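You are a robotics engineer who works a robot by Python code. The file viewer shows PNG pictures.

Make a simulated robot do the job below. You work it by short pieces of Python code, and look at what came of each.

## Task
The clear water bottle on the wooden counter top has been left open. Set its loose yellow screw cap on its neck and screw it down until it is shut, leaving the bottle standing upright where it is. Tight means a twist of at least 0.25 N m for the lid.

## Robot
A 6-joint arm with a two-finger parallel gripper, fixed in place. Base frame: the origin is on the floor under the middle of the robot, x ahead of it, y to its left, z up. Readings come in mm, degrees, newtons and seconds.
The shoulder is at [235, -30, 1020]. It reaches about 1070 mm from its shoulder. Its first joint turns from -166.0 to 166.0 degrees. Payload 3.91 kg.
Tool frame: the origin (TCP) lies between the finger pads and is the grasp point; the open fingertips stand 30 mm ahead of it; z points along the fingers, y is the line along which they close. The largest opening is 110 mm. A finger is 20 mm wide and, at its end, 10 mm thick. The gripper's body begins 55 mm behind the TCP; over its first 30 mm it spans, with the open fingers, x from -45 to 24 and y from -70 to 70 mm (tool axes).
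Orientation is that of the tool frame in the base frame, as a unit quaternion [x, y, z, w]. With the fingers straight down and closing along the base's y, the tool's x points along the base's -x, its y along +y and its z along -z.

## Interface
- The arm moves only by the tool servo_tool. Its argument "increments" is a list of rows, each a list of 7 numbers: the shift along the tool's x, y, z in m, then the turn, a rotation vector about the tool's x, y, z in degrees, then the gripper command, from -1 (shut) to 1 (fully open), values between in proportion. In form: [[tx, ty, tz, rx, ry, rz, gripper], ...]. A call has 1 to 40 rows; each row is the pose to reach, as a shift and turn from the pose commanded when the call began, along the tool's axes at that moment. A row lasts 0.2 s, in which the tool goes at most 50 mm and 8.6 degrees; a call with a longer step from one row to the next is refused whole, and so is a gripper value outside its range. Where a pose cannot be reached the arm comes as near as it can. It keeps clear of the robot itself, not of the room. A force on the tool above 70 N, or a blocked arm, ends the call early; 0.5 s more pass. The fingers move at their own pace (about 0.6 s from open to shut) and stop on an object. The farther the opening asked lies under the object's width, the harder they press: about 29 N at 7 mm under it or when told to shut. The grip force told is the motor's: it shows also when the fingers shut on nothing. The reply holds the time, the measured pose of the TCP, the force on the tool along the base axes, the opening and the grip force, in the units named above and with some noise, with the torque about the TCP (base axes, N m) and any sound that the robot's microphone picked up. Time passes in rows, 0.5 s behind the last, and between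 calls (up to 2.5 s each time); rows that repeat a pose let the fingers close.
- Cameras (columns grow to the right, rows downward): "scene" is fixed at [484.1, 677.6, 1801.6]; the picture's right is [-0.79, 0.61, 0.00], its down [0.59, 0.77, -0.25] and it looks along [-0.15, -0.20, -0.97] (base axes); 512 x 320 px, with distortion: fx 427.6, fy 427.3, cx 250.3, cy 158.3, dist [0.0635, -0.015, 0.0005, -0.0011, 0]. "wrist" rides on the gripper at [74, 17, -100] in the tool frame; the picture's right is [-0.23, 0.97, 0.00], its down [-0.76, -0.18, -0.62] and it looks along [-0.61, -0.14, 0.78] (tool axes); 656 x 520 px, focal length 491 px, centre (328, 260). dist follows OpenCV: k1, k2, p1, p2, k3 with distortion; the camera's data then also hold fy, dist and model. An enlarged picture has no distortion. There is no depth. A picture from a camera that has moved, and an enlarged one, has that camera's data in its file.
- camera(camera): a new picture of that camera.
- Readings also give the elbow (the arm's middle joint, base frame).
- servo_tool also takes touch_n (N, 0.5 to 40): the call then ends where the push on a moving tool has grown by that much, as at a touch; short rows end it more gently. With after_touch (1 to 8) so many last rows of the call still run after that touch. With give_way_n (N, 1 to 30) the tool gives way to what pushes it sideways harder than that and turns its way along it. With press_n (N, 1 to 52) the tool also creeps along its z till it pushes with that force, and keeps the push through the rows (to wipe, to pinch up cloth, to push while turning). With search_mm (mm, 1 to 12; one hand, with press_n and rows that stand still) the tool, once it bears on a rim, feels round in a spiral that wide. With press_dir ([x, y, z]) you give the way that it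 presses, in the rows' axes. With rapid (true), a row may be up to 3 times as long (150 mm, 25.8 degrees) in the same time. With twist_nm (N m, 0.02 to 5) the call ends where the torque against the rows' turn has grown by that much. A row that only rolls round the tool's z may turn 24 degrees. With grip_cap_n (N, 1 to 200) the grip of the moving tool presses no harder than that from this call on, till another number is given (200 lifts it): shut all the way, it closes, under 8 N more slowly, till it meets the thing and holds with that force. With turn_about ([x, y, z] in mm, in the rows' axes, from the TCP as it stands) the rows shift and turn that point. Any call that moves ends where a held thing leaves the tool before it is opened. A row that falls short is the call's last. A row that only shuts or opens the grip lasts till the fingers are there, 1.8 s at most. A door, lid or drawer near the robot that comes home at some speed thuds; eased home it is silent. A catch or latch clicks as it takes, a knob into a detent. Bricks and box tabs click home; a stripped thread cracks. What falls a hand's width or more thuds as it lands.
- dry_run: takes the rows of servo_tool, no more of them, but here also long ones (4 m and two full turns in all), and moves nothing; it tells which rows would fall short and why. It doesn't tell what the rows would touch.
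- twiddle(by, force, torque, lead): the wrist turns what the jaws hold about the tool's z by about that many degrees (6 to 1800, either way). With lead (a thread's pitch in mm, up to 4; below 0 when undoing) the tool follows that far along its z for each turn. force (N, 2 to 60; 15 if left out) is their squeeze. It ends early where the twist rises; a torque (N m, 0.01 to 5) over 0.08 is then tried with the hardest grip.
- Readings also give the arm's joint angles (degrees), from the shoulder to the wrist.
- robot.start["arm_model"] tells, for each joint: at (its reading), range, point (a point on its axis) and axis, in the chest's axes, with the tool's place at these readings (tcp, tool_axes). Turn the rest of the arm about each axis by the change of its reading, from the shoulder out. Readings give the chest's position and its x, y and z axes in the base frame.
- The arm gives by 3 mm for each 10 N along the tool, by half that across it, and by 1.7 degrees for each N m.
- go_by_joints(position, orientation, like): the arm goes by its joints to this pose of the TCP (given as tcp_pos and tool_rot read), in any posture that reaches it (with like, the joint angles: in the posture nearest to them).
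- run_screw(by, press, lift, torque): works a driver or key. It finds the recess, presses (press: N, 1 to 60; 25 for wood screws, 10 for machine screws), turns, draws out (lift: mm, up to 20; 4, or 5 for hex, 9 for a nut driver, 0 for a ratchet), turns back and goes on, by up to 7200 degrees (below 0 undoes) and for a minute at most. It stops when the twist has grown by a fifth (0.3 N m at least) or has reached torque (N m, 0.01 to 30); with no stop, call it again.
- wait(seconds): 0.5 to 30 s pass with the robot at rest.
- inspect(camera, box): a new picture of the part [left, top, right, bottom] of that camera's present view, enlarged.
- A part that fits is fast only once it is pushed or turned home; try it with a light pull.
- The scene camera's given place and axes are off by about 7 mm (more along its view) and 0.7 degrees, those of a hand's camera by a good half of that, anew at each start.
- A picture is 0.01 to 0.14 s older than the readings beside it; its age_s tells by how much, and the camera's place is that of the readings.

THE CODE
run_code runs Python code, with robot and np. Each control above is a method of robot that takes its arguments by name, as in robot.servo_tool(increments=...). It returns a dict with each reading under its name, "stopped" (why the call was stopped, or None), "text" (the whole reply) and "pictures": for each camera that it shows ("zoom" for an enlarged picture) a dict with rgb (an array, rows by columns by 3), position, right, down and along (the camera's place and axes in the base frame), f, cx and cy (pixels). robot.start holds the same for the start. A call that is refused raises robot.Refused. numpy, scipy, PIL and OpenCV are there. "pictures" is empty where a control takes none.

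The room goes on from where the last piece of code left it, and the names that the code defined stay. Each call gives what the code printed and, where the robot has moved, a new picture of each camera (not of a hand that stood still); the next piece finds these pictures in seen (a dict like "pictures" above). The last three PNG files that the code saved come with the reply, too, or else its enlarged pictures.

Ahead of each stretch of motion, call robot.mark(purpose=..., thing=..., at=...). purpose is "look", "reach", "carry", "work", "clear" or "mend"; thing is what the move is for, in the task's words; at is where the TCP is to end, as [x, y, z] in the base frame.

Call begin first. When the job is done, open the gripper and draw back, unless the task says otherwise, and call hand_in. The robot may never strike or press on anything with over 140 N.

Request:
begin()

```text
The code runs in /workdir/runs/start0.
t: 0.0
tcp_pos: [244.1, 497.1, 1303.8]
tool_rot: [0.0, 1.0, 0.0, 0.0]
wrist_force: [0.3, 0.5, 0.7]
moment: [0.01, 0.0, 0.01]
width: 110.0
gripper_force: 0.1
joint angles: [-89.1, 8.1, 0.0, 78.3, 0.0, 93.6, 89.1]
elbow: [236.1, 71.8, 1439.9]
chest position: [234.0, -1.1, 1020.2]
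chest axes: [[1.0, 0.0, -0.0001], [0.0, 1.0, -0.0001], [0.0001, 0.0001, 1.0]]
at 0 s; pictures: scene, wrist
```

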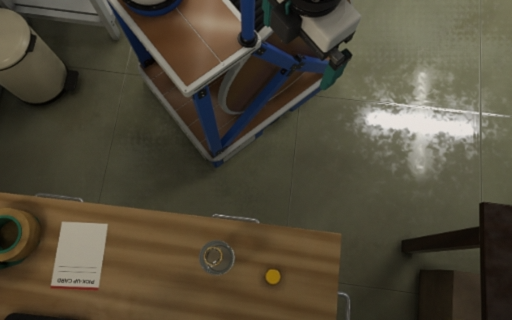

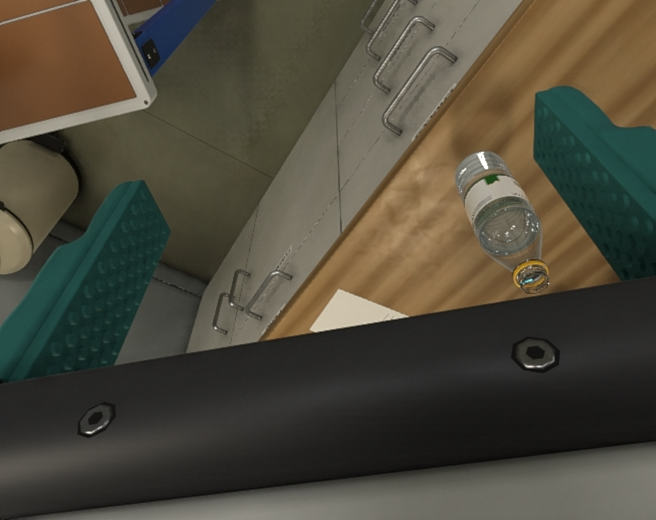

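```python
import json
from PIL import Image
def show(d):
    return {k:(v if k!='rgb' else v.shape) for k,v in d.items()}
for k,v in robot.start.items():
    if k=='pictures':
        for c,p in v.items(): print(c, show(p))
    else: print(k, v)
z=robot.inspect(camera='scene', box=[180,220,300,300])
print(z['text']); print(show(z['pictures']['zoom']))
zs0=z['pictures']['zoom']
z=robot.inspect(camera='wrist', box=[430,140,590,310])
print(z['text']); print(show(z['pictures']['zoom']))
zw0=z['pictures']['zoom']
```

```text
stopped None
text t: 0.0
tcp_pos: [244.1, 497.1, 1303.8]
tool_rot: [0.0, 1.0, 0.0, 0.0]
wrist_force: [0.3, 0.5, 0.7]
moment: [0.01, 0.0, 0.01]
width: 110.0
gripper_force: 0.1
joint angles: [-89.1, 8.1, 0.0, 78.3, 0.0, 93.6, 89.1]
elbow: [236.1, 71.8, 1439.9]
chest position: [234.0, -1.1, 1020.2]
chest axes: [[1.0, 0.0, -0.0001], [0.0, 1.0, -0.0001], [0.0001, 0.0001, 1.0]]
t 0.0
tcp_pos [244.1, 497.1, 1303.8]
tool_rot [0.0, 1.0, 0.0, 0.0]
wrist_force [0.3, 0.5, 0.7]
moment [0.01, 0.0, 0.01]
width 110.0
gripper_force 0.1
joint angles [-89.1, 8.1, 0.0, 78.3, 0.0, 93.6, 89.1]
elbow [236.1, 71.8, 1439.9]
chest position [234.0, -1.1, 1020.2]
chest axes [[1.0, 0.0, -0.0001], [0.0, 1.0, -0.0001], [0.0001, 0.0001, 1.0]]
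scene {'position': array([ 484.1,  677.6, 1801.6]), 'right': array([-0.79  ,  0.6131,  0.    ]), 'down': array([ 0.594 ,  0.7654, -0.2477]), 'along': array([-0.1518, -0.1957, -0.9688]), 'f': 427.6, 'cx': 250.3, 'cy': 158.3, 'fy': 427.3, 'dist': array([ 0.0635, -0.015 ,  0.0005, -0.0011,  0.    ]), 'model': 'radial', 'age_s': 0.034, 'rgb': (320, 512, 3)}
wrist {'position': array([ 170.5,  515.2, 1403.8]), 'right': array([0.2285, 0.9736, 0.0013]), 'down': array([ 0.7611, -0.1794,  0.6234]), 'along': array([ 0.6071, -0.1415, -0.7819]), 'f': 490.7, 'cx': 328.0, 'cy': 260.0, 'age_s': 0.034, 'rgb': (520, 656, 3)}
arm_model {'at': [-89.08, 8.05, 0.0, 78.25, -0.04, 93.64, 89.1], 'range': [[-164.0, 164.0], [-84.0, 118.0], [0.0, 0.0], [2.0, 147.0], [-164.0, 164.0], [-115.0, 115.0], [-172.0, 172.0]], 'point': [[-0.1, -30.1, -149.9], [-0.1, -30.1, 0.1], [0.2, -12.0, 127.8], [1.5, 71.1, 420.1], [3.7, 205.7, 470.3], [8.4, 497.5, 489.1], [8.4, 497.5, 419.1]], 'axis': [[0.0001, 0.0001, -1.0], [-0.9999, 0.0161, -0.0001], [0.0, 0.0, 0.0], [-0.9999, 0.0161, -0.0001], [0.0161, 0.9978, 0.0646], [-0.9999, 0.0161, -0.0007], [0.0007, 0.001, -1.0]], 'slides': [False, False, False, False, False, False, False], 'tcp': [8.5, 497.7, 284.1], 'tool_axes': [[-1.0, 0.0004, -0.0007], [0.0004, 1.0, 0.001], [0.0007, 0.001, -1.0]]}
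4.03 times; it has an f, cx and cy of its own
{'position': array([ 484.1,  677.6, 1801.6]), 'right': array([-0.79  ,  0.6131,  0.    ]), 'down': array([ 0.594 ,  0.7654, -0.2477]), 'along': array([-0.1518, -0.1957, -0.9688]), 'f': 1725.3, 'cx': 297.0, 'cy': -248.3, 'age_s': 0.034, 'rgb': (320, 512, 3)}
3.06 times; it has an f, cx and cy of its own
{'position': array([ 170.5,  515.2, 1403.8]), 'right': array([0.2285, 0.9736, 0.0013]), 'down': array([ 0.7611, -0.1794,  0.6234]), 'along': array([ 0.6071, -0.1415, -0.7819]), 'f': 1500.8, 'cx': -228.7, 'cy': 367.1, 'age_s': 0.034, 'rgb': (520, 656, 3)}
at 0 s; pictures: 002_zoom.png, 003_zoom.png
```

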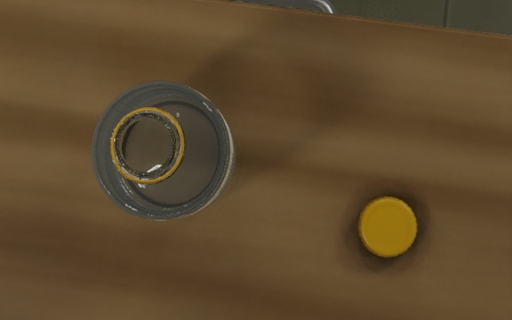

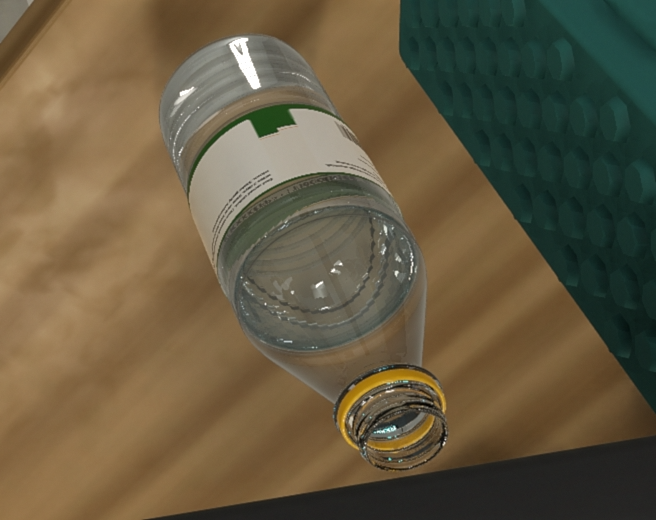

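```python
def ray(p,u,v):
    d=np.array(p['along'])+np.array(p['right'])*(u-p['cx'])/p['f']+np.array(p['down'])*(v-p['cy'])/p.get('fy',p['f'])
    return np.array(p['position'],float), d/np.linalg.norm(d)
def tri(rays):
    A=np.zeros((3,3));b=np.zeros(3)
    for o,d in rays:
        M=np.eye(3)-np.outer(d,d);A+=M;b+=M@o
    X=np.linalg.solve(A,b)
    return X,[np.linalg.norm(np.cross(X-o,d)) for o,d in rays]
def atz(r,z):
    o,d=r; return o+d*(z-o[2])/d[2]
def proj(p,X):
    q=np.array(X)-p['position']; zz=q@p['along']
    return np.array([p['cx']+p['f']*(q@p['right'])/zz, p['cy']+p.get('fy',p['f'])*(q@p['down'])/zz])
print(tri([ray(zs0,145,143),ray(zw0,404,437)]))
print(tri([ray(zs0,148,145),ray(zw0,391,410)]))
for z in (850,880,900,920): print(z,atz(ray(zs0,388,226),z), atz(ray(zs0,170,152),z), atz(ray(zw0,245,100),z))
zs1=robot.inspect(camera='scene', box=[190,235,250,280])['pictures']['zoom']
zs2=robot.inspect(camera='scene', box=[245,255,305,300])['pictures']['zoom']
zw1=robot.inspect(camera='wrist', box=[490,240,575,305])['pictures']['zoom']
```

```text
(array([ 519.05570451,  629.50314977, 1053.05309717]), [np.float64(8.197301105175677), np.float64(8.197301105175827)])
(array([ 519.25770621,  629.86229088, 1039.79459169]), [np.float64(8.06920519673817), np.float64(8.069205196738068)])
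850 [456.40963324 720.7821949  850.        ] [525.05684366 618.95736653 850.        ] [507.93375963 637.89913248 850.        ]
880 [457.28259562 719.42083945 880.        ] [523.7656443  620.80612546 880.        ] [489.65457438 631.25237558 880.        ]
900 [457.86457054 718.51326915 900.        ] [522.90484473 622.03863142 900.        ] [477.46845088 626.82120431 900.        ]
920 [458.44654547 717.60569885 920.        ] [522.04404516 623.27113738 920.        ] [465.28232739 622.39003304 920.        ]
at 0 s; pictures: 004_zoom.png, 005_zoom.png, 006_zoom.png
```

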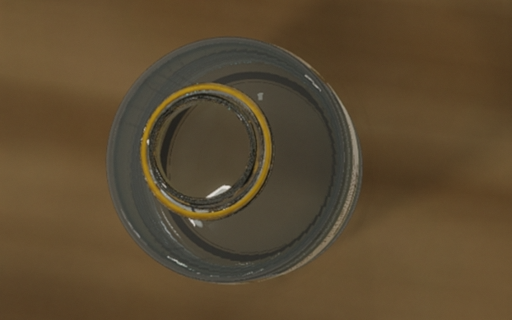

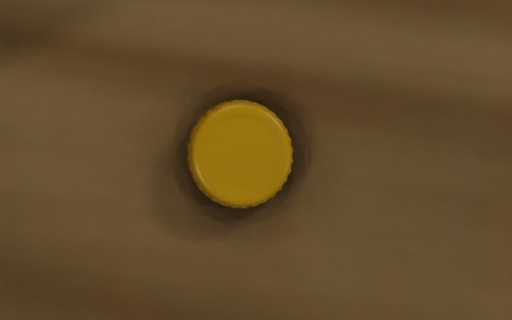

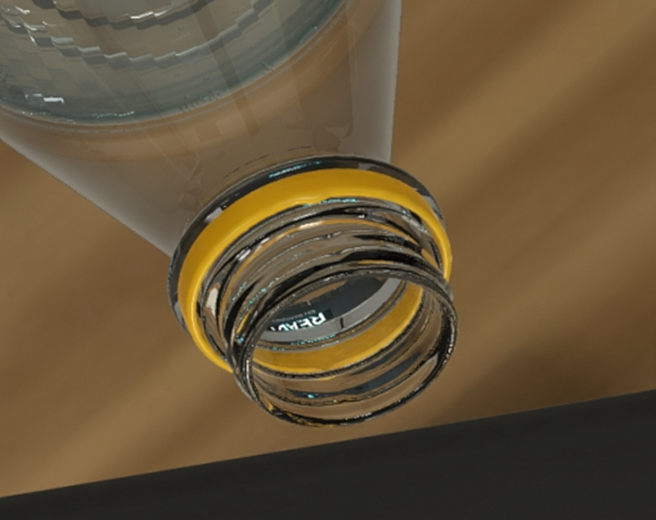

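```python
from scipy.spatial.transform import Rotation as Rot
import cv2
w0=robot.start['pictures']['wrist']; s0=robot.start['pictures']['scene']
R0=Rot.from_quat(robot.start['tool_rot']).as_matrix(); p0=np.array(robot.start['tcp_pos'])
print('cam in tool',R0.T@(w0['position']-p0), R0.T@w0['right'],R0.T@w0['down'],R0.T@w0['along'])
for sy in (-1,1):
    for x in (-10,10):
        for y in (55,65):
            print(x,sy*y, proj(w0,p0+R0@np.array([x,sy*y,30])).round(1))
a=robot.inspect(camera='scene', box=[230,0,390,100])['pictures']['zoom']
b=robot.inspect(camera='wrist', box=[60,160,220,290])['pictures']['zoom']
c=robot.inspect(camera='wrist', box=[500,60,656,190])['pictures']['zoom']
print(show(b),show(c))
```

```text
cam in tool [  73.6   18.1 -100. ] [-0.2285  0.9736 -0.0013] [-0.7611 -0.1794 -0.6234] [-0.6071 -0.1415  0.7819]
-10 -55 [170.5 247. ]
-10 -65 [142.8 252.5]
10 -55 [142.9 196.4]
10 -65 [113.2 202.8]
-10 55 [510.9 179.9]
-10 65 [545.5 173.1]
10 55 [510.7 117.4]
10 65 [548.4 109.3]
{'position': array([ 170.5,  515.2, 1403.8]), 'right': array([0.2285, 0.9736, 0.0013]), 'down': array([ 0.7611, -0.1794,  0.6234]), 'along': array([ 0.6071, -0.1415, -0.7819]), 'f': 1962.6, 'cx': 1080.0, 'cy': 400.0, 'age_s': 0.034, 'rgb': (520, 656, 3)} {'position': array([ 170.5,  515.2, 1403.8]), 'right': array([0.2285, 0.9736, 0.0013]), 'down': array([ 0.7611, -0.1794,  0.6234]), 'along': array([ 0.6071, -0.1415, -0.7819]), 'f': 1962.6, 'cx': -656.0, 'cy': 800.0, 'age_s': 0.034, 'rgb': (520, 656, 3)}
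at 0 s; pictures: 007_zoom.png, 008_zoom.png, 009_zoom.png
```

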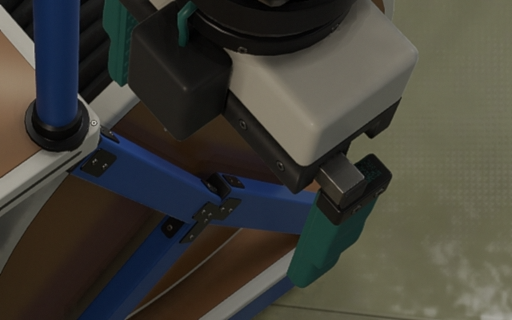

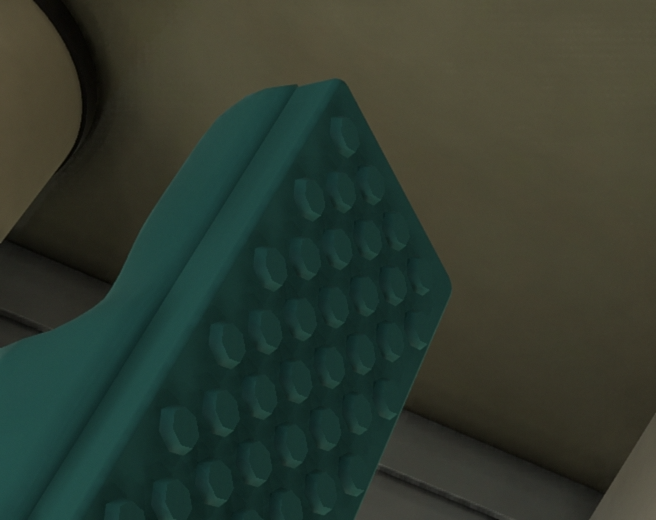

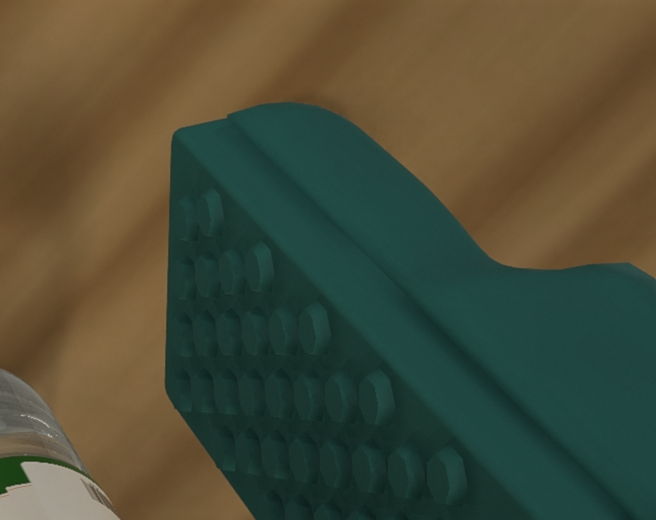

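```python
def Rdown(az):
    # tool pointing down; az = azimuth (deg) of the tool's -x
    return Rot.from_euler('z',az,degrees=True).as_matrix()@np.diag([-1.,1,-1])
state={'p':p0.copy(),'R':R0.copy(),'w':110.0}
views=[]
def pose(r): return np.array(r['tcp_pos'],float), Rot.from_quat(r['tool_rot']).as_matrix()
def rows_from(poses):
    rows=[]
    for p,R,w in poses:
        d=state['R'].T@(p-state['p'])/1000
        rv=Rot.from_matrix(state['R'].T@R).as_rotvec(degrees=True)
        rows.append([*map(float,d),*map(float,rv),float(np.clip(w/55-1,-1,1))])
    return rows
def ease(n):
    t=np.arange(1,n+1)/n
    return 0.5-0.5*np.cos(np.pi*t)
def line(p1,R1,w1,n):
    pa,Ra,wa=state['p'],state['R'],state['w']
    rv=Rot.from_matrix(Ra.T@R1).as_rotvec()
    return [(pa+(np.array(p1)-pa)*s, Ra@Rot.from_rotvec(rv*s).as_matrix(), wa+(w1-wa)*s) for s in ease(n)]
def run(poses,**kw):
    r=robot.servo_tool(increments=rows_from(poses),**kw)
    print(r['text'])
    if r['stopped'] is None and not kw.get('press_n'):
        state['p'],state['R'],state['w']=np.array(poses[-1][0],float),poses[-1][1],poses[-1][2]
    else:
        state['p'],state['R']=pose(r); state['w']=poses[-1][2]
    return r
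def fakecam(p,R):
    return {'position':p+R@(R0.T@(w0['position']-p0)),'right':R@R0.T@w0['right'],'down':R@R0.T@w0['down'],'along':R@R0.T@w0['along'],'f':490.7,'cx':328,'cy':260}
for P,az in [((430,700,1200),-40),((440,715,1190),-50),((420,700,1180),-40),((457,720,1000),-55),((457,720,950),-55)]:
    c_=fakecam(np.array(P,float),Rdown(az))
    print(P,az,proj(c_,[520,630,1053]).round(),proj(c_,[520,630,850]).round(),proj(c_,[457,720,860]).round())
ps=line([435,705,1200],Rdown(-42),90,12)
print(robot.dry_run(increments=rows_from(ps+[(np.array([457,720,883.]),Rdown(-55),50)]))['text'])
```

```text
(430, 700, 1200) -40 [374. 246.] [358. 118.] [368.  -9.]
(440, 715, 1190) -50 [380. 258.] [362. 124.] [348.  -3.]
(420, 700, 1180) -40 [389. 274.] [368. 133.] [380.   4.]
(457, 720, 1000) -55 [407. 630.] [366. 239.] [326.  71.]
(457, 720, 950) -55 [435. 896.] [372. 293.] [325. 112.]
every row is in reach
at 0 s; pictures: scene, wrist
```

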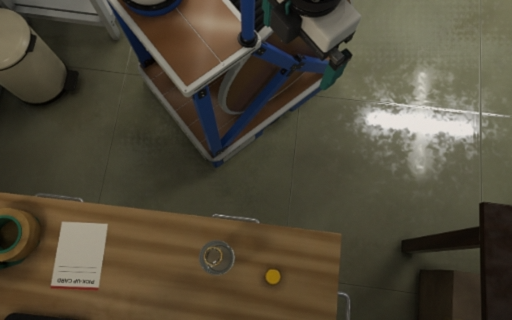

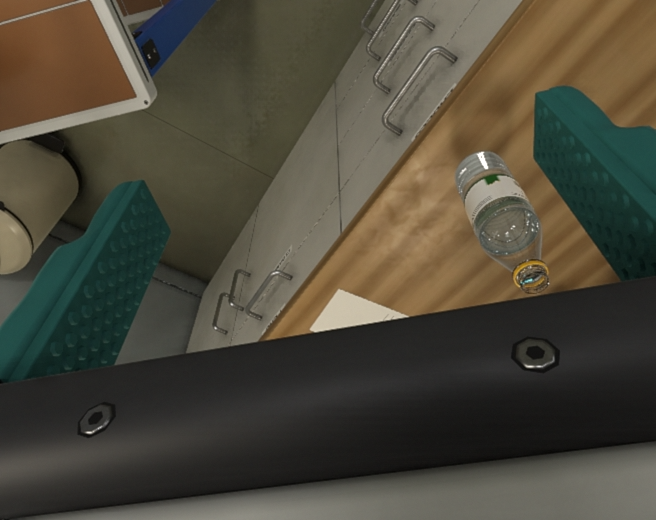

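```python
robot.mark(purpose='reach',thing='yellow screw cap',at=[457,720,885])
r=run(line([428,708,1178],Rdown(-45),84,12))
def snap(r,name):
    w=robot.camera(camera='wrist')
    v={'name':name,'pic':w['pictures']['wrist'],'r':r,'w':w}
    views.append(v); return v
vA=snap(r,'A')
print(vA['w']['text'], show(vA['pic']))
def zoomat(pic,X,half=45,cam='wrist'):
    u,v=proj(pic,X) if len(X)==3 else X
    H,W=pic['rgb'].shape[:2]
    hv=half*H/W
    u=np.clip(u,half,W-half); v=np.clip(v,hv,H-hv)
    return robot.inspect(camera=cam,box=[int(round(u-half)),int(round(v-hv)),int(round(u+half)),int(round(v+hv))])['pictures']['zoom']
zA_n=zoomat(vA['pic'],[520,630,1050],60)
zA_c=zoomat(vA['pic'],[457,720,860],60)
```

```text
t: 2.8
tcp_pos: [430.1, 708.7, 1179.0]
tool_rot: [0.38, 0.925, -0.001, 0.0]
wrist_force: [0.3, -0.3, 0.5]
moment: [-0.01, 0.01, -0.01]
width: 84.0
gripper_force: 0.0
joint angles: [-75.2, 47.5, 0.0, 34.0, 0.1, 98.6, 120.0]
elbow: [322.1, 303.6, 1281.0]
joints allow a turn about the tool's z of: [50.0, -290.0]
chest position: [234.0, -1.0, 1020.2]
chest axes: [[1.0, 0.0, -0.0001], [0.0, 1.0, -0.0002], [0.0001, 0.0002, 1.0]]
taken {'position': array([ 389.3,  772.5, 1278.3]), 'right': array([ 0.8471,  0.5315, -0.0018]), 'down': array([ 0.4162, -0.6612,  0.6242]), 'along': array([ 0.3306, -0.5295, -0.7812]), 'f': 490.7, 'cx': 328.0, 'cy': 260.0, 'age_s': 0.023, 'rgb': (520, 656, 3)}
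at 3 s; pictures: scene, wrist, 014_zoom.png, 015_zoom.png
```

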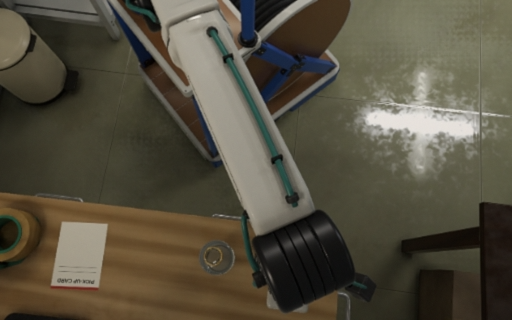

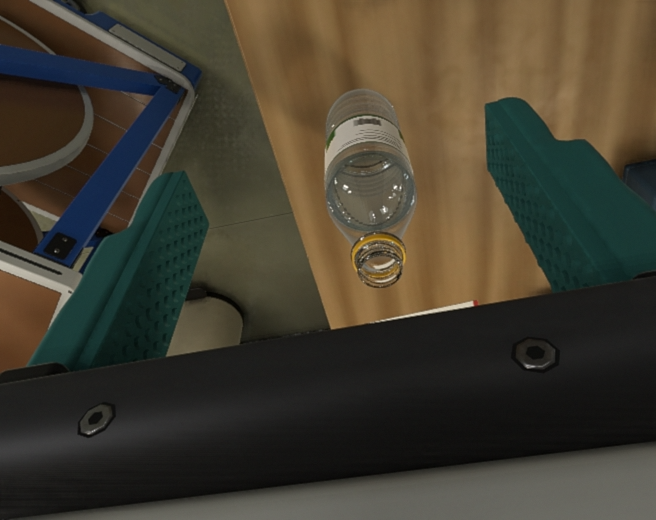

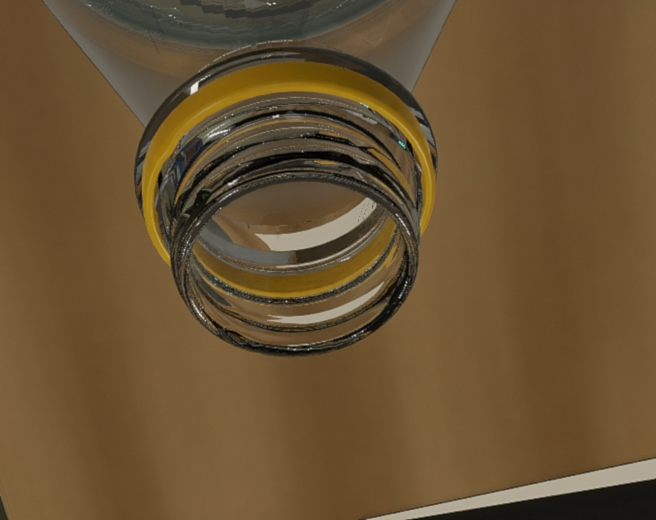

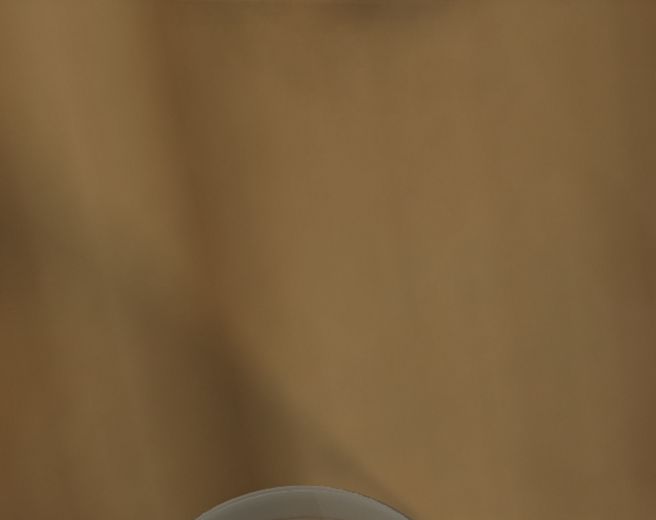

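```python
print(tri([ray(zw1,343,345),ray(zA_n,295,265)]))
print(tri([ray(zw1,343,345),ray(zA_n,295,265),ray(zs1,203,146)]))
zA_l=zoomat(vA['pic'],[190,205],55)
zA_r=zoomat(vA['pic'],[500,135],55)
zA_b=zoomat(vA['pic'],[365,125],60)
print(show(zA_l),show(zA_r))
```

```text
(array([ 510.73529447,  633.95728854, 1059.64005958]), [np.float64(1.0965572102400873), np.float64(1.0965572102401802)])
(array([ 517.78951463,  628.98009285, 1053.34751484]), [np.float64(7.623149087658475), np.float64(2.087958363769675), np.float64(8.157115058105662)])
{'position': array([ 389.3,  772.5, 1278.3]), 'right': array([ 0.8471,  0.5315, -0.0018]), 'down': array([ 0.4162, -0.6612,  0.6242]), 'along': array([ 0.3306, -0.5295, -0.7812]), 'f': 2899.3, 'cx': 1143.5, 'cy': 585.0, 'age_s': 0.023, 'rgb': (520, 656, 3)} {'position': array([ 389.3,  772.5, 1278.3]), 'right': array([ 0.8471,  0.5315, -0.0018]), 'down': array([ 0.4162, -0.6612,  0.6242]), 'along': array([ 0.3306, -0.5295, -0.7812]), 'f': 2899.3, 'cx': -688.4, 'cy': 998.6, 'age_s': 0.023, 'rgb': (520, 656, 3)}
at 3 s; pictures: 017_zoom.png, 018_zoom.png, 019_zoom.png
```

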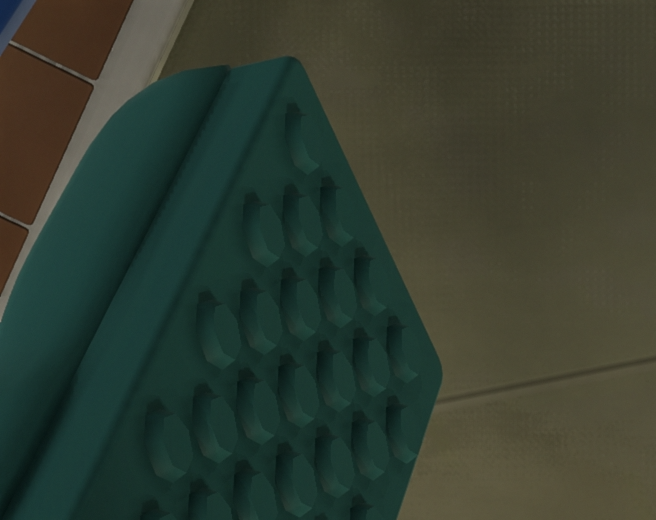

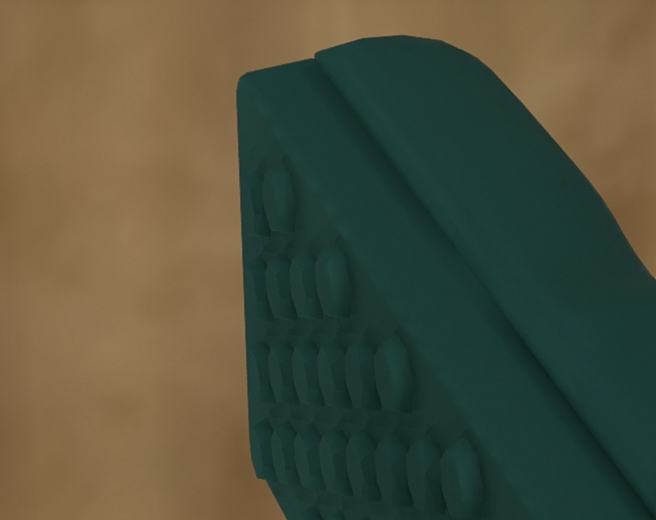

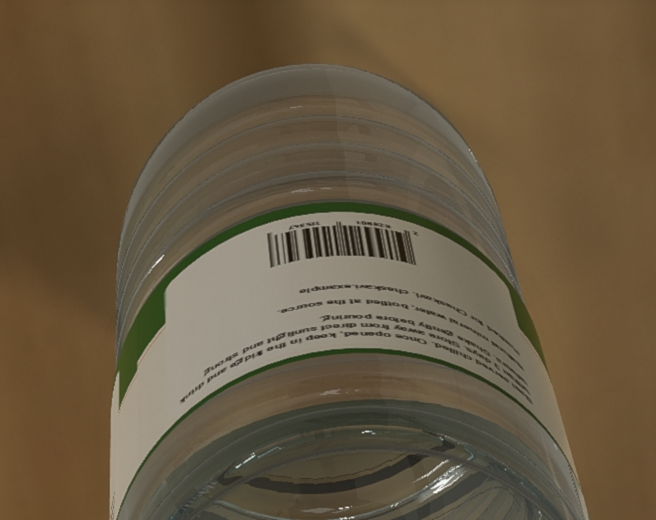

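```python
from scipy.optimize import least_squares
C0=np.array([-0.2285,0.9736,-0.0013]),np.array([-0.7611,-0.1794,-0.6234]),np.array([-0.6071,-0.1415,0.7819])
Rc0=np.array(C0).T  # cam axes in tool
U,S,Vt=np.linalg.svd(Rc0); Rc0=U@Vt
tc0=np.array([73.6,18.1,-100.])
def nrm(p,u,v): return np.array([(u-p['cx'])/p['f'],(v-p['cy'])/p['f']])
fobs=[(-1,1,110,nrm(b,342,78)),(-1,-1,110,nrm(b,452,288)),(1,1,110,nrm(c,173,132)),(1,-1,110,nrm(c,165,395)),
      (-1,1,84,nrm(zA_l,296,56)),(-1,-1,84,nrm(zA_l,443,372)),(1,1,84,nrm(zA_r,237,77)),(1,-1,84,nrm(zA_r,254,473))]
def fres(x):
    t=x[:3]; hw=x[3]; e=x[4]
    out=[]
    for sy,sx,w,n in fobs:
        q=Rc0.T@(np.array([sx*hw,sy*(w/2+e),30])-t)
        out+=list((q[:2]/q[2]-n)*490.7)
    return np.array(out)
s=least_squares(fres,[*tc0,10,0]); print(s.x.round(2), s.fun.round(1))
s=least_squares(lambda x:fres([*x,0]),[*tc0,10]); print(s.x.round(2), s.fun.round(1))
RA=pose(r)[1]; print(RA.T@(vA['pic']['position']-pose(r)[0]), RA.T@vA['pic']['right'],RA.T@vA['pic']['down'],RA.T@vA['pic']['along'])
```

```text
[ 66.93  13.27 -97.57   9.81   0.75] [-0.3 -0.1  0.4  0.5  0.   0.1  0.1  0.7 -0.1 -0.1  0.3  0.8  0.1  0.2
 -0.5 -2.2]
[ 65.92  13.07 -95.65   9.66] [-0.6  0.   0.1  0.6  0.4  0.   0.4  0.7  0.2 -0.2  0.7  0.8 -0.4  0.3
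 -0.9 -2.1]
[ 73.79203421  16.50955695 -99.38682114] [-2.28827727e-01  9.73504875e-01  1.72967703e-04] [-0.76129046 -0.17882283 -0.62329187] [-0.60676033 -0.14273238  0.78192674]
at 3 s; pictures: none, as the robot has not moved
```

```python
tcn=np.array([74,17,-100.])
cal={'dt':np.array([66.7,13.2,-97.2])-tcn,'dr':np.zeros(3)}
def toolpose(pic):
    Rw=np.array([pic['right'],pic['down'],pic['along']]).T
    U,S,Vt=np.linalg.svd(Rw); Rw=U@Vt
    R=Rw@Rc0.T
    return np.array(pic['position'])-R@tcn, R
def fix(pic,cal_=None):
    c_=cal_ or cal
    p,R=toolpose(pic)
    Rw=R@Rc0@Rot.from_rotvec(c_['dr'],degrees=True).as_matrix()
    q=dict(pic); q['position']=p+R@(tcn+c_['dt']); q['right'],q['down'],q['along']=Rw.T
    return q
print(toolpose(w0)[0],toolpose(vA['pic'])[0])
N,e=tri([ray(fix(zw1),343,345),ray(fix(zA_n),295,265)]); print(N,e)
print(tri([ray(fix(zw1),343,345),ray(fix(zA_n),295,265),ray(zs1,203,146)]))
print('scene neck at that z',atz(ray(zs1,203,146),N[2]))
print('rim dia',np.linalg.norm(atz(ray(fix(zA_n),171,265),N[2])-atz(ray(fix(zA_n),420,258),N[2])))
for z in (840,850,860,870):
    print(z,'near bottom edge',np.linalg.norm((atz(ray(fix(zA_b),315,64),z)-N)[:2]), np.linalg.norm((atz(ray(fix(zw0),240,35),z)-N)[:2]), 'cap',atz(ray(zs2,240,153),z+12), np.linalg.norm(atz(ray(zs2,188,153),z+12)-atz(ray(zs2,293,153),z+12)))
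```

```text
[ 244.5  498.2 1303.8] [ 429.75611778  708.12196407 1178.38117783]
[ 511.61220945  628.53475333 1061.85817974] [np.float64(0.009731645263700987), np.float64(0.009731645263699644)]
(array([ 517.91611255,  625.71090709, 1056.38249323]), [np.float64(4.771917697730316), np.float64(3.13350627126742), np.float64(5.308866517036001)])
scene neck at that z [ 521.69963894  622.66820872 1061.85817974]
rim dia 25.784314538736286
840 near bottom edge 25.705214435995263 23.4611195303213 cap [456.78311088 720.68765419 852.        ] 31.222141027397434
850 near bottom edge 29.211937722227205 28.44699666872004 cap [457.0707782  720.23390889 862.        ] 30.89334847234897
860 near bottom edge 32.73588900279297 33.7529815202562 cap [457.35844553 719.78016358 872.        ] 30.564555917300613
870 near bottom edge 36.27204735258552 39.249465674398614 cap [457.64611285 719.32641828 882.        ] 30.235763362252147
at 3 s; pictures: none, as the robot has not moved
```

```python
r=run(line([445,726,950],Rdown(-52),56,11))
vB=snap(r,'B')
print(toolpose(vB['pic'])[0])
zB_c=zoomat(fix(vB['pic']),[446,727,865],60)
zB_b=zoomat(fix(vB['pic']),[511,628,865],110)
```

```text
t: 5.9
tcp_pos: [445.4, 725.3, 950.2]
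tool_rot: [0.439, 0.899, -0.001, -0.003]
wrist_force: [0.5, 0.4, -0.7]
moment: [0.03, 0.0, 0.0]
width: 55.6
gripper_force: 0.0
joint angles: [-74.4, 51.9, 0.0, 56.6, 0.2, 71.5, 126.5]
elbow: [334.1, 323.4, 1254.4]
joints allow a turn about the tool's z of: [40.0, -290.0]
chest position: [234.0, -1.0, 1020.2]
chest axes: [[1.0, 0.0, -0.0001], [0.0, 1.0, -0.0002], [0.0001, 0.0002, 1.0]]
[445.27891216 725.55872546 950.88817694]
at 6 s; pictures: scene, wrist, 022_zoom.png, 023_zoom.png
```

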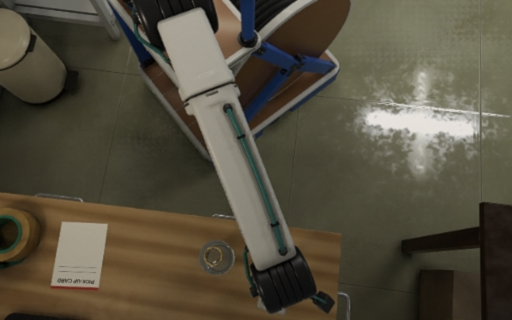

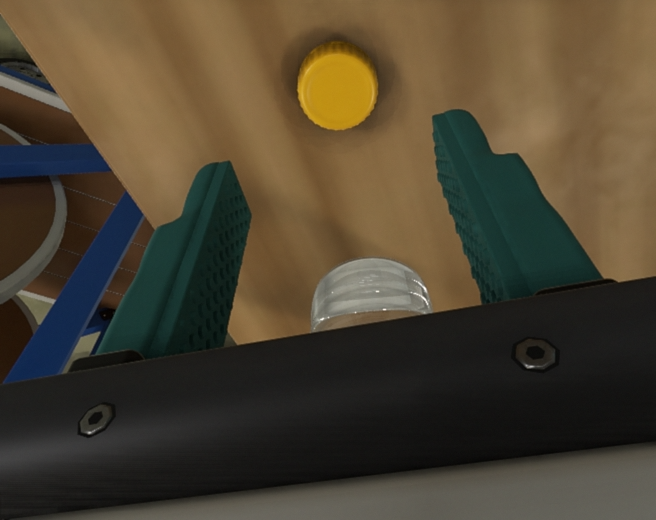

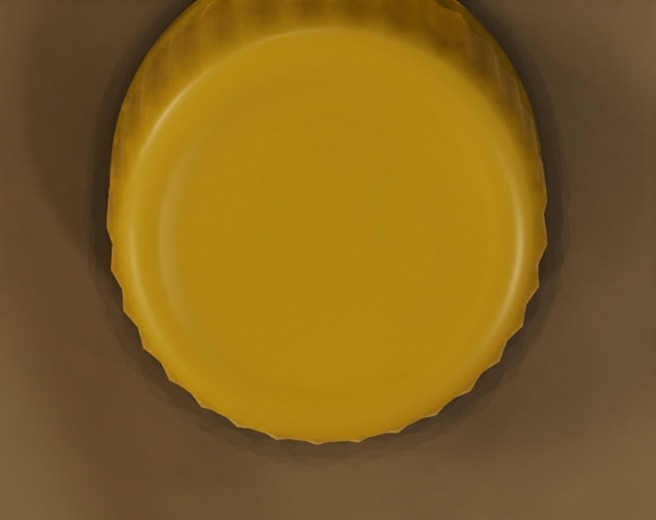

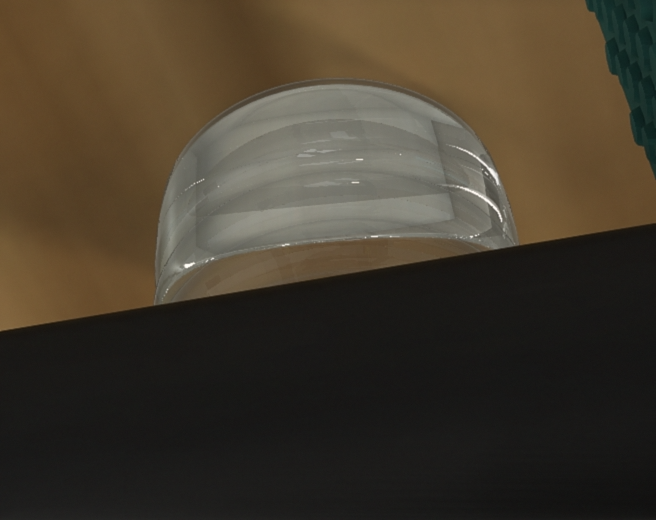

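```python
zB_c=zoomat(vB['pic'],[338,85],68)
fB=fix(zB_c)
def ymask(rgb):
    f=rgb.astype(float); 
    return ((f[...,2]<0.33*f[...,0])&(f[...,0]>50)).astype(np.uint8)
m=ymask(zB_c['rgb']); m=cv2.morphologyEx(m,cv2.MORPH_OPEN,np.ones((3,3),np.uint8))
cs,_=cv2.findContours(m,cv2.RETR_EXTERNAL,cv2.CHAIN_APPROX_NONE); cn=max(cs,key=len)[:,0,:].astype(float)
def circ(c_,r_,n=180):
    t=np.linspace(0,2*np.pi,n,endpoint=False); return np.array(c_)+r_*np.c_[np.cos(t),np.sin(t),0*t]
def projN(p,X):
    q=np.array(X)-p['position']; zz=q@p['along']
    return np.c_[p['cx']+p['f']*(q@p['right'])/zz, p['cy']+p.get('fy',p['f'])*(q@p['down'])/zz]
def cylres(p,cn,x,y,z0,h,r_):
    P=np.vstack([projN(p,circ([x,y,z0],r_)),projN(p,circ([x,y,z0+h],r_))])
    t=np.linspace(0,2*np.pi,72,endpoint=False); D=np.c_[np.cos(t),np.sin(t)]
    return (P@D.T).max(0)-(cn@D.T).max(0)
for z0 in (845,850,855,860):
    s=least_squares(lambda x:cylres(fB,cn,x[0],x[1],z0,x[2],x[3]),[446,727,12,15]); print(z0,s.x.round(2),np.abs(s.fun).max().round(1))
for z in (845,850,855,860,865):
    print(z,'near bottom edge',[np.linalg.norm((atz(ray(fix(p_),u,v),z)-N)[:2]).round(1) for p_,u,v in [(zA_b,315,64),(zw0,240,35),(zB_b,330,79)]])
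# counter edge in three views
for z in (845,850,855,860,865):
    P=[atz(ray(fix(w0),523,0),z),atz(ray(fix(w0),270,338),z),atz(ray(fix(vA['pic']),228,0),z),atz(ray(fix(vA['pic']),332,327),z),atz(ray(fix(vB['pic']),0,15),z),atz(ray(fix(vB['pic']),150,220),z)]
    d=P[1]-P[0]; d/=np.linalg.norm(d); print(z,[round(np.cross(d,q-P[0])[2],1) for q in P])
im=zB_c['rgb'].copy()
for u,v in cn.astype(int): im[v,u]=(255,0,0)
Image.fromarray(im).save('cap.png')
```

```text
845 [446.45 725.76  10.37  16.09] 2.2
850 [445.68 727.25  10.12  15.7 ] 2.2
855 [444.91 728.73   9.86  15.3 ] 2.2
860 [444.14 730.22   9.61  14.91] 2.2
845 near bottom edge [np.float64(27.5), np.float64(25.9), np.float64(24.8)]
850 near bottom edge [np.float64(29.2), np.float64(28.4), np.float64(28.7)]
855 near bottom edge [np.float64(31.0), np.float64(31.1), np.float64(32.6)]
860 near bottom edge [np.float64(32.7), np.float64(33.8), np.float64(36.5)]
865 near bottom edge [np.float64(34.5), np.float64(36.5), np.float64(40.5)]
845 [np.float64(0.0), np.float64(-0.0), np.float64(8.7), np.float64(-1.9), np.float64(5.6), np.float64(4.6)]
850 [np.float64(0.0), np.float64(-0.0), np.float64(11.8), np.float64(1.4), np.float64(10.8), np.float64(9.9)]
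855 [np.float64(0.0), np.float64(-0.0), np.float64(15.0), np.float64(4.7), np.float64(16.1), np.float64(15.2)]
860 [np.float64(0.0), np.float64(0.0), np.float64(18.1), np.float64(8.0), np.float64(21.4), np.float64(20.5)]
865 [np.float64(0.0), np.float64(0.0), np.float64(21.3), np.float64(11.2), np.float64(26.7), np.float64(25.8)]
at 6 s; pictures: cap.png
```

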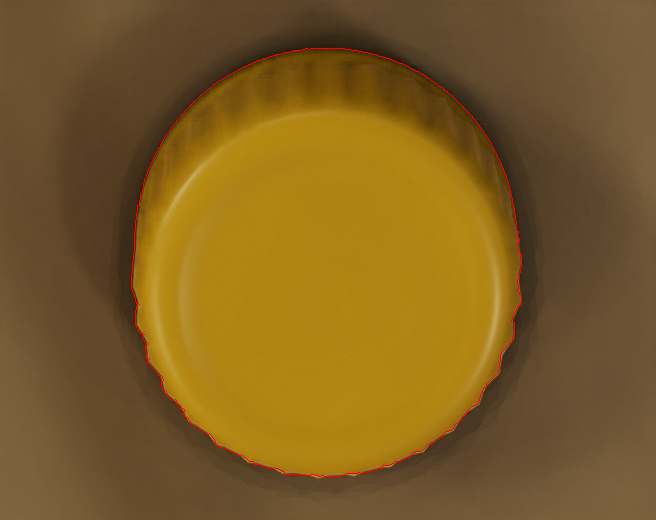

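```python
r=run(line([445.4,727.7,891],Rdown(-52),48,6))
vC=snap(r,'C')
zC_c=zoomat(fix(vC['pic']),[445.4,727.7,858],90)
def contour(pic):
    m=ymask(pic['rgb']); m=cv2.morphologyEx(m,cv2.MORPH_OPEN,np.ones((3,3),np.uint8))
    cs,_=cv2.findContours(m,cv2.RETR_EXTERNAL,cv2.CHAIN_APPROX_NONE); return max(cs,key=len)[:,0,:].astype(float)
cnB=cn; cnC=contour(zC_c); fC=fix(zC_c)
print(toolpose(vC['pic'])[0])
for z0 in (845,850,855,860):
    s=least_squares(lambda x:cylres(fC,cnC,x[0],x[1],z0,x[2],x[3]),[446,727,12,15]); print(z0,s.x.round(2),np.abs(s.fun).max().round(1))
```

```text
t: 8.0
tcp_pos: [445.3, 730.1, 892.4]
tool_rot: [0.439, 0.899, 0.003, -0.001]
wrist_force: [-0.6, 0.2, 0.1]
moment: [-0.03, 0.01, -0.01]
width: 48.1
gripper_force: 0.1
joint angles: [-74.5, 55.1, 0.0, 58.7, 0.0, 66.0, 126.6]
elbow: [334.5, 331.7, 1232.1]
joints allow a turn about the tool's z of: [40.0, -290.0]
chest position: [234.0, -1.0, 1020.2]
chest axes: [[1.0, 0.0, -0.0001], [0.0, 1.0, -0.0002], [0.0001, 0.0002, 1.0]]
[445.12708929 729.18667959 893.33787664]
845 [446.27 726.    11.44  16.08] 3.4
850 [445.19 728.18  11.05  15.53] 3.4
855 [444.1  730.35  10.65  14.98] 3.4
860 [443.01 732.53  10.26  14.43] 3.4
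at 8 s; pictures: scene, wrist, 028_zoom.png
```

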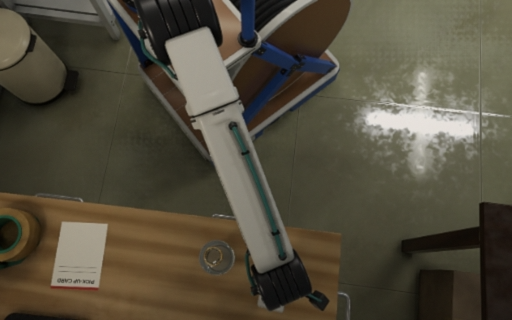

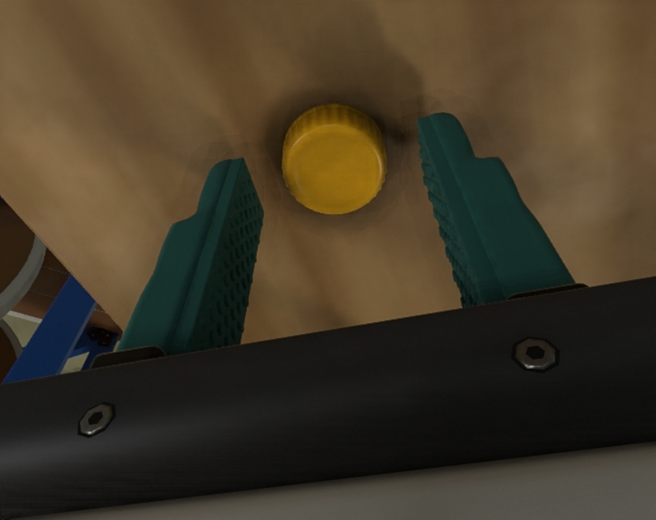

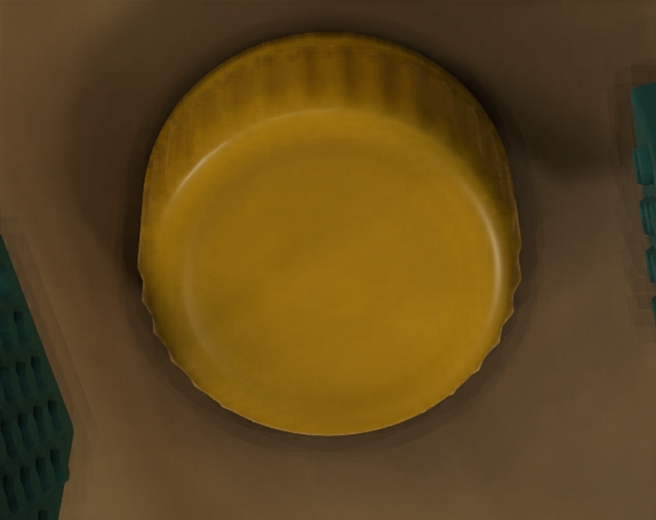

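```python
pa=state['p'].copy(); print(pa)
tgt=np.array([445.7,726.3,873.])
ps=[(pa+(tgt-pa)*np.array([min(1,k/5),min(1,k/5),k/14]),state['R'],44) for k in range(1,15)]
r=run(ps,touch_n=2.5)
vD=snap(r,'D'); print(toolpose(vD['pic'])[0])
zD_c=zoomat(fix(vD['pic']),[445.4,727.7,858],100)
cnD=contour(zD_c); fD=fix(zD_c)
for z0 in (845,848,850,852):
    s=least_squares(lambda x:cylres(fD,cnD,x[0],x[1],z0,x[2],x[3]),[446,727,12,15]); print(z0,s.x.round(2),np.abs(s.fun).max().round(1))
```

```text
[445.4 727.7 891. ]
t: 10.7
tcp_pos: [446.7, 727.7, 879.4]
tool_rot: [0.439, 0.899, 0.002, -0.002]
wrist_force: [-0.6, -0.2, 1.5]
moment: [-0.07, 0.02, 0.03]
width: 44.2
gripper_force: 0.4
joint angles: [-74.4, 55.5, 0.0, 59.5, 0.1, 64.8, 126.5]
elbow: [334.6, 336.3, 1225.7]
joints allow a turn about the tool's z of: [40.0, -290.0]
chest position: [234.0, -1.0, 1020.2]
chest axes: [[1.0, 0.0, -0.0001], [0.0, 1.0, -0.0001], [0.0001, 0.0001, 1.0]]
stopped in row 11: the force on the tool changed by as much as was asked; the commanded pose now lies on the row's line, as far along as the tool got
[445.69108024 724.68870428 880.46141888]
845 [445.66 723.96  11.83  15.9 ] 2.8
848 [444.97 725.34  11.56  15.54] 2.8
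850 [444.51 726.26  11.39  15.3 ] 2.8
852 [444.05 727.18  11.21  15.06] 2.8
at 11 s; pictures: scene, wrist, 032_zoom.png
```

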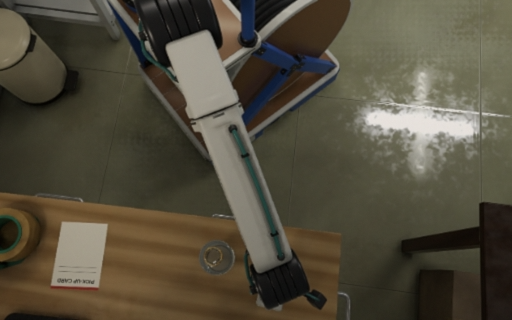

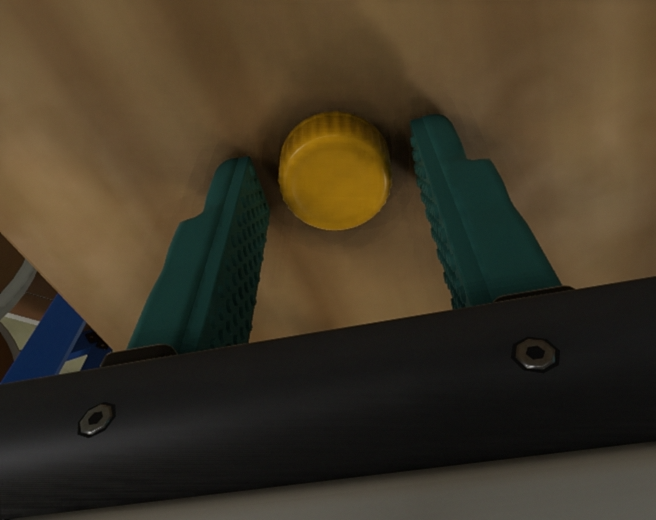

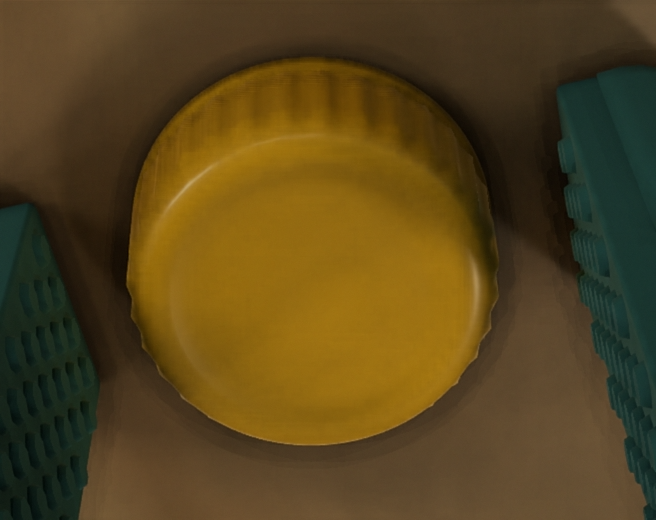

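```python
def toolcam(pic):
    q=dict(pic); q['position']=tcn+cal['dt']; q['right'],q['down'],q['along']=(Rc0@Rot.from_rotvec(cal['dr'],degrees=True).as_matrix()).T
    return q
s=least_squares(lambda x:cylres(toolcam(zD_c),cnD,x[0],x[1],30,-x[2],x[3]),[0,0,12,15]); print('cap in tool',s.x.round(2))
g=44/55-1
r=robot.servo_tool(increments=[[0.001,0,-0.0018,0,0,0,g],[0.002,0,-0.0025,0,0,0,g],[0.002,0,-0.0025,0,0,0,-1],[0.002,0,-0.0025,0,0,0,-1]])
print(r['text'])
vE=snap(r,'E'); print(toolpose(vE['pic'])[0])
zE_c=zoomat(vE['pic'],[335,172],100)
```

```text
cap in tool [ 2.13  0.07 11.38 15.24]
t: 12.4
tcp_pos: [444.1, 729.5, 881.8]
tool_rot: [0.439, 0.899, 0.001, -0.001]
wrist_force: [0.7, -0.4, -0.1]
mean force: [-0.13, -0.06, 0.18]
moment: [0.0, -0.01, 0.03]
width: 30.5
gripper_force: 28.7
joint angles: [-74.6, 55.6, 0.0, 58.9, 0.0, 65.3, 126.6]
elbow: [333.7, 335.7, 1230.0]
joints allow a turn about the tool's z of: [40.0, -290.0]
chest position: [234.0, -1.0, 1020.2]
chest axes: [[1.0, 0.0, -0.0001], [0.0, 1.0, -0.0002], [0.0001, 0.0002, 1.0]]
[444.47671416 727.79420563 882.48502833]
at 12 s; pictures: scene, wrist, 036_zoom.png
```

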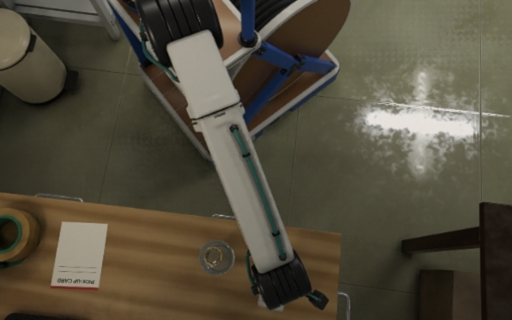

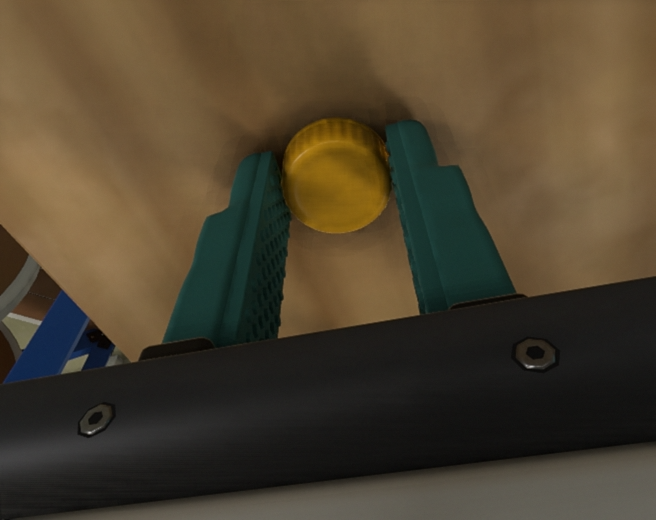

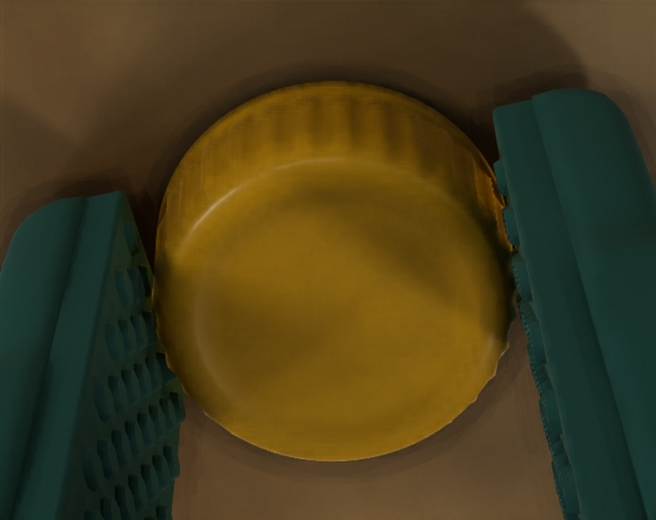

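```python
cnE=contour(zE_c)
s=least_squares(lambda x:cylres(toolcam(zE_c),cnE,x[0],x[1],x[2],-11.38,15.24),[0,0,32],loss='soft_l1'); print('cap in tool',s.x.round(2))
state['p']=np.array([444.5,727.9,882.1]); state['R']=Rdown(-52); state['w']=0
def ss(t): t=np.clip(t,0,1); return 0.5-0.5*np.cos(np.pi*t)
n=40; k=np.arange(1,n+1)
wv=np.minimum(np.minimum((k-1)/4,(n+1-k)/4),1).clip(0); az=-52+278*np.cumsum(wv)/wv.sum()
print('max step',np.diff(az).max())
goal=np.array([511.6,628.5,1140.])
ps=[]
for i in range(n):
    z=882.1+(1140-882.1)*ss(k[i]/13)
    xy=state['p'][:2]+(goal[:2]-state['p'][:2])*ss((k[i]-11)/22)
    ps.append((np.array([*xy,z]),Rdown(az[i]),0))
print([(round(p[0][2]),round(a_)) for p,a_ in zip(ps[:14],az)])
print(robot.dry_run(increments=rows_from(ps))['text'])
```

```text
cap in tool [-0.34  0.07 31.86]
max step 7.7222222222222285
[(886, -52), (897, -50), (915, -46), (938, -40), (965, -33), (996, -25), (1027, -17), (1057, -10), (1084, -2), (1108, 6), (1125, 14), (1136, 21), (1140, 29), (1140, 37)]
would fall short: row 26, 27, 28, 29, 30, 31, 32, 33, 34, 35, 36, 37, 38, 39, 40 (row 26: joint 6 at its end (1 is at the shoulder); short by 2.0 mm and 127.0 degrees; another posture of the arm reaches the last pose)
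at 12 s; pictures: scene, wrist
```

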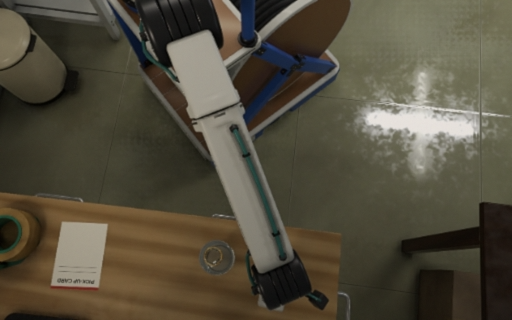

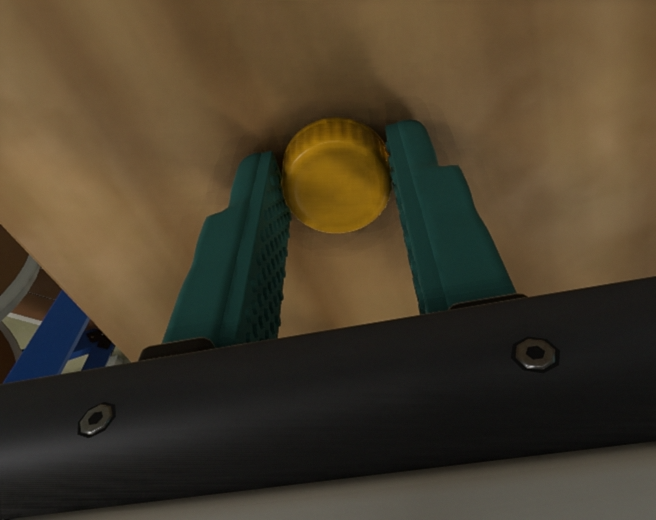

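```python
def rows_from(poses):
    rows=[]; prev=np.zeros(3)
    for p,R,w in poses:
        d=state['R'].T@(p-state['p'])/1000
        rv=Rot.from_matrix(state['R'].T@R).as_rotvec(degrees=True)
        a_=np.linalg.norm(rv)
        if a_>1e-6:
            rv=min([rv*(a_+360*j)/a_ for j in (-1,0,1)],key=lambda q:np.linalg.norm(q-prev))
        prev=rv
        rows.append([*map(float,d),*map(float,rv),float(np.clip(w/55-1,-1,1))])
    return rows
print(np.round(rows_from(ps)[-1],3))
d_=robot.dry_run(increments=rows_from(ps))['text']; print(d_)
if 'every row is in reach' in d_:
    robot.mark(purpose='carry',thing='yellow screw cap',at=[511.6,628.5,1090])
    r=run(ps)
    vF=snap(r,'F'); print(toolpose(vF['pic'])[0])
    zF_c=zoomat(vF['pic'],[335,172],100)
    zF_n=zoomat(fix(vF['pic']),[511.6,628.5,1055],70)
```

```text
[-1.20e-01 -8.00e-03 -2.58e-01 -0.00e+00 -0.00e+00 -2.78e+02 -1.00e+00]
every row is in reach
t: 20.7
tcp_pos: [512.0, 628.6, 1140.1]
tool_rot: [0.921, 0.39, 0.001, 0.0]
wrist_force: [0.1, 1.1, -0.3]
moment: [0.0, 0.02, 0.0]
width: 30.5
gripper_force: 29.3
joint angles: [-67.3, 35.4, 0.0, 60.2, 0.0, 84.4, -158.6]
elbow: [343.0, 231.5, 1346.2]
joints allow a turn about the tool's z of: [330.0, -10.0]
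chest position: [234.0, -1.1, 1020.2]
chest axes: [[1.0, 0.0, -0.0001], [0.0, 1.0, -0.0001], [0.0001, 0.0001, 1.0]]
[ 511.46783659  629.13257526 1139.8544259 ]
at 21 s; pictures: scene, wrist, 043_zoom.png, 044_zoom.png
```

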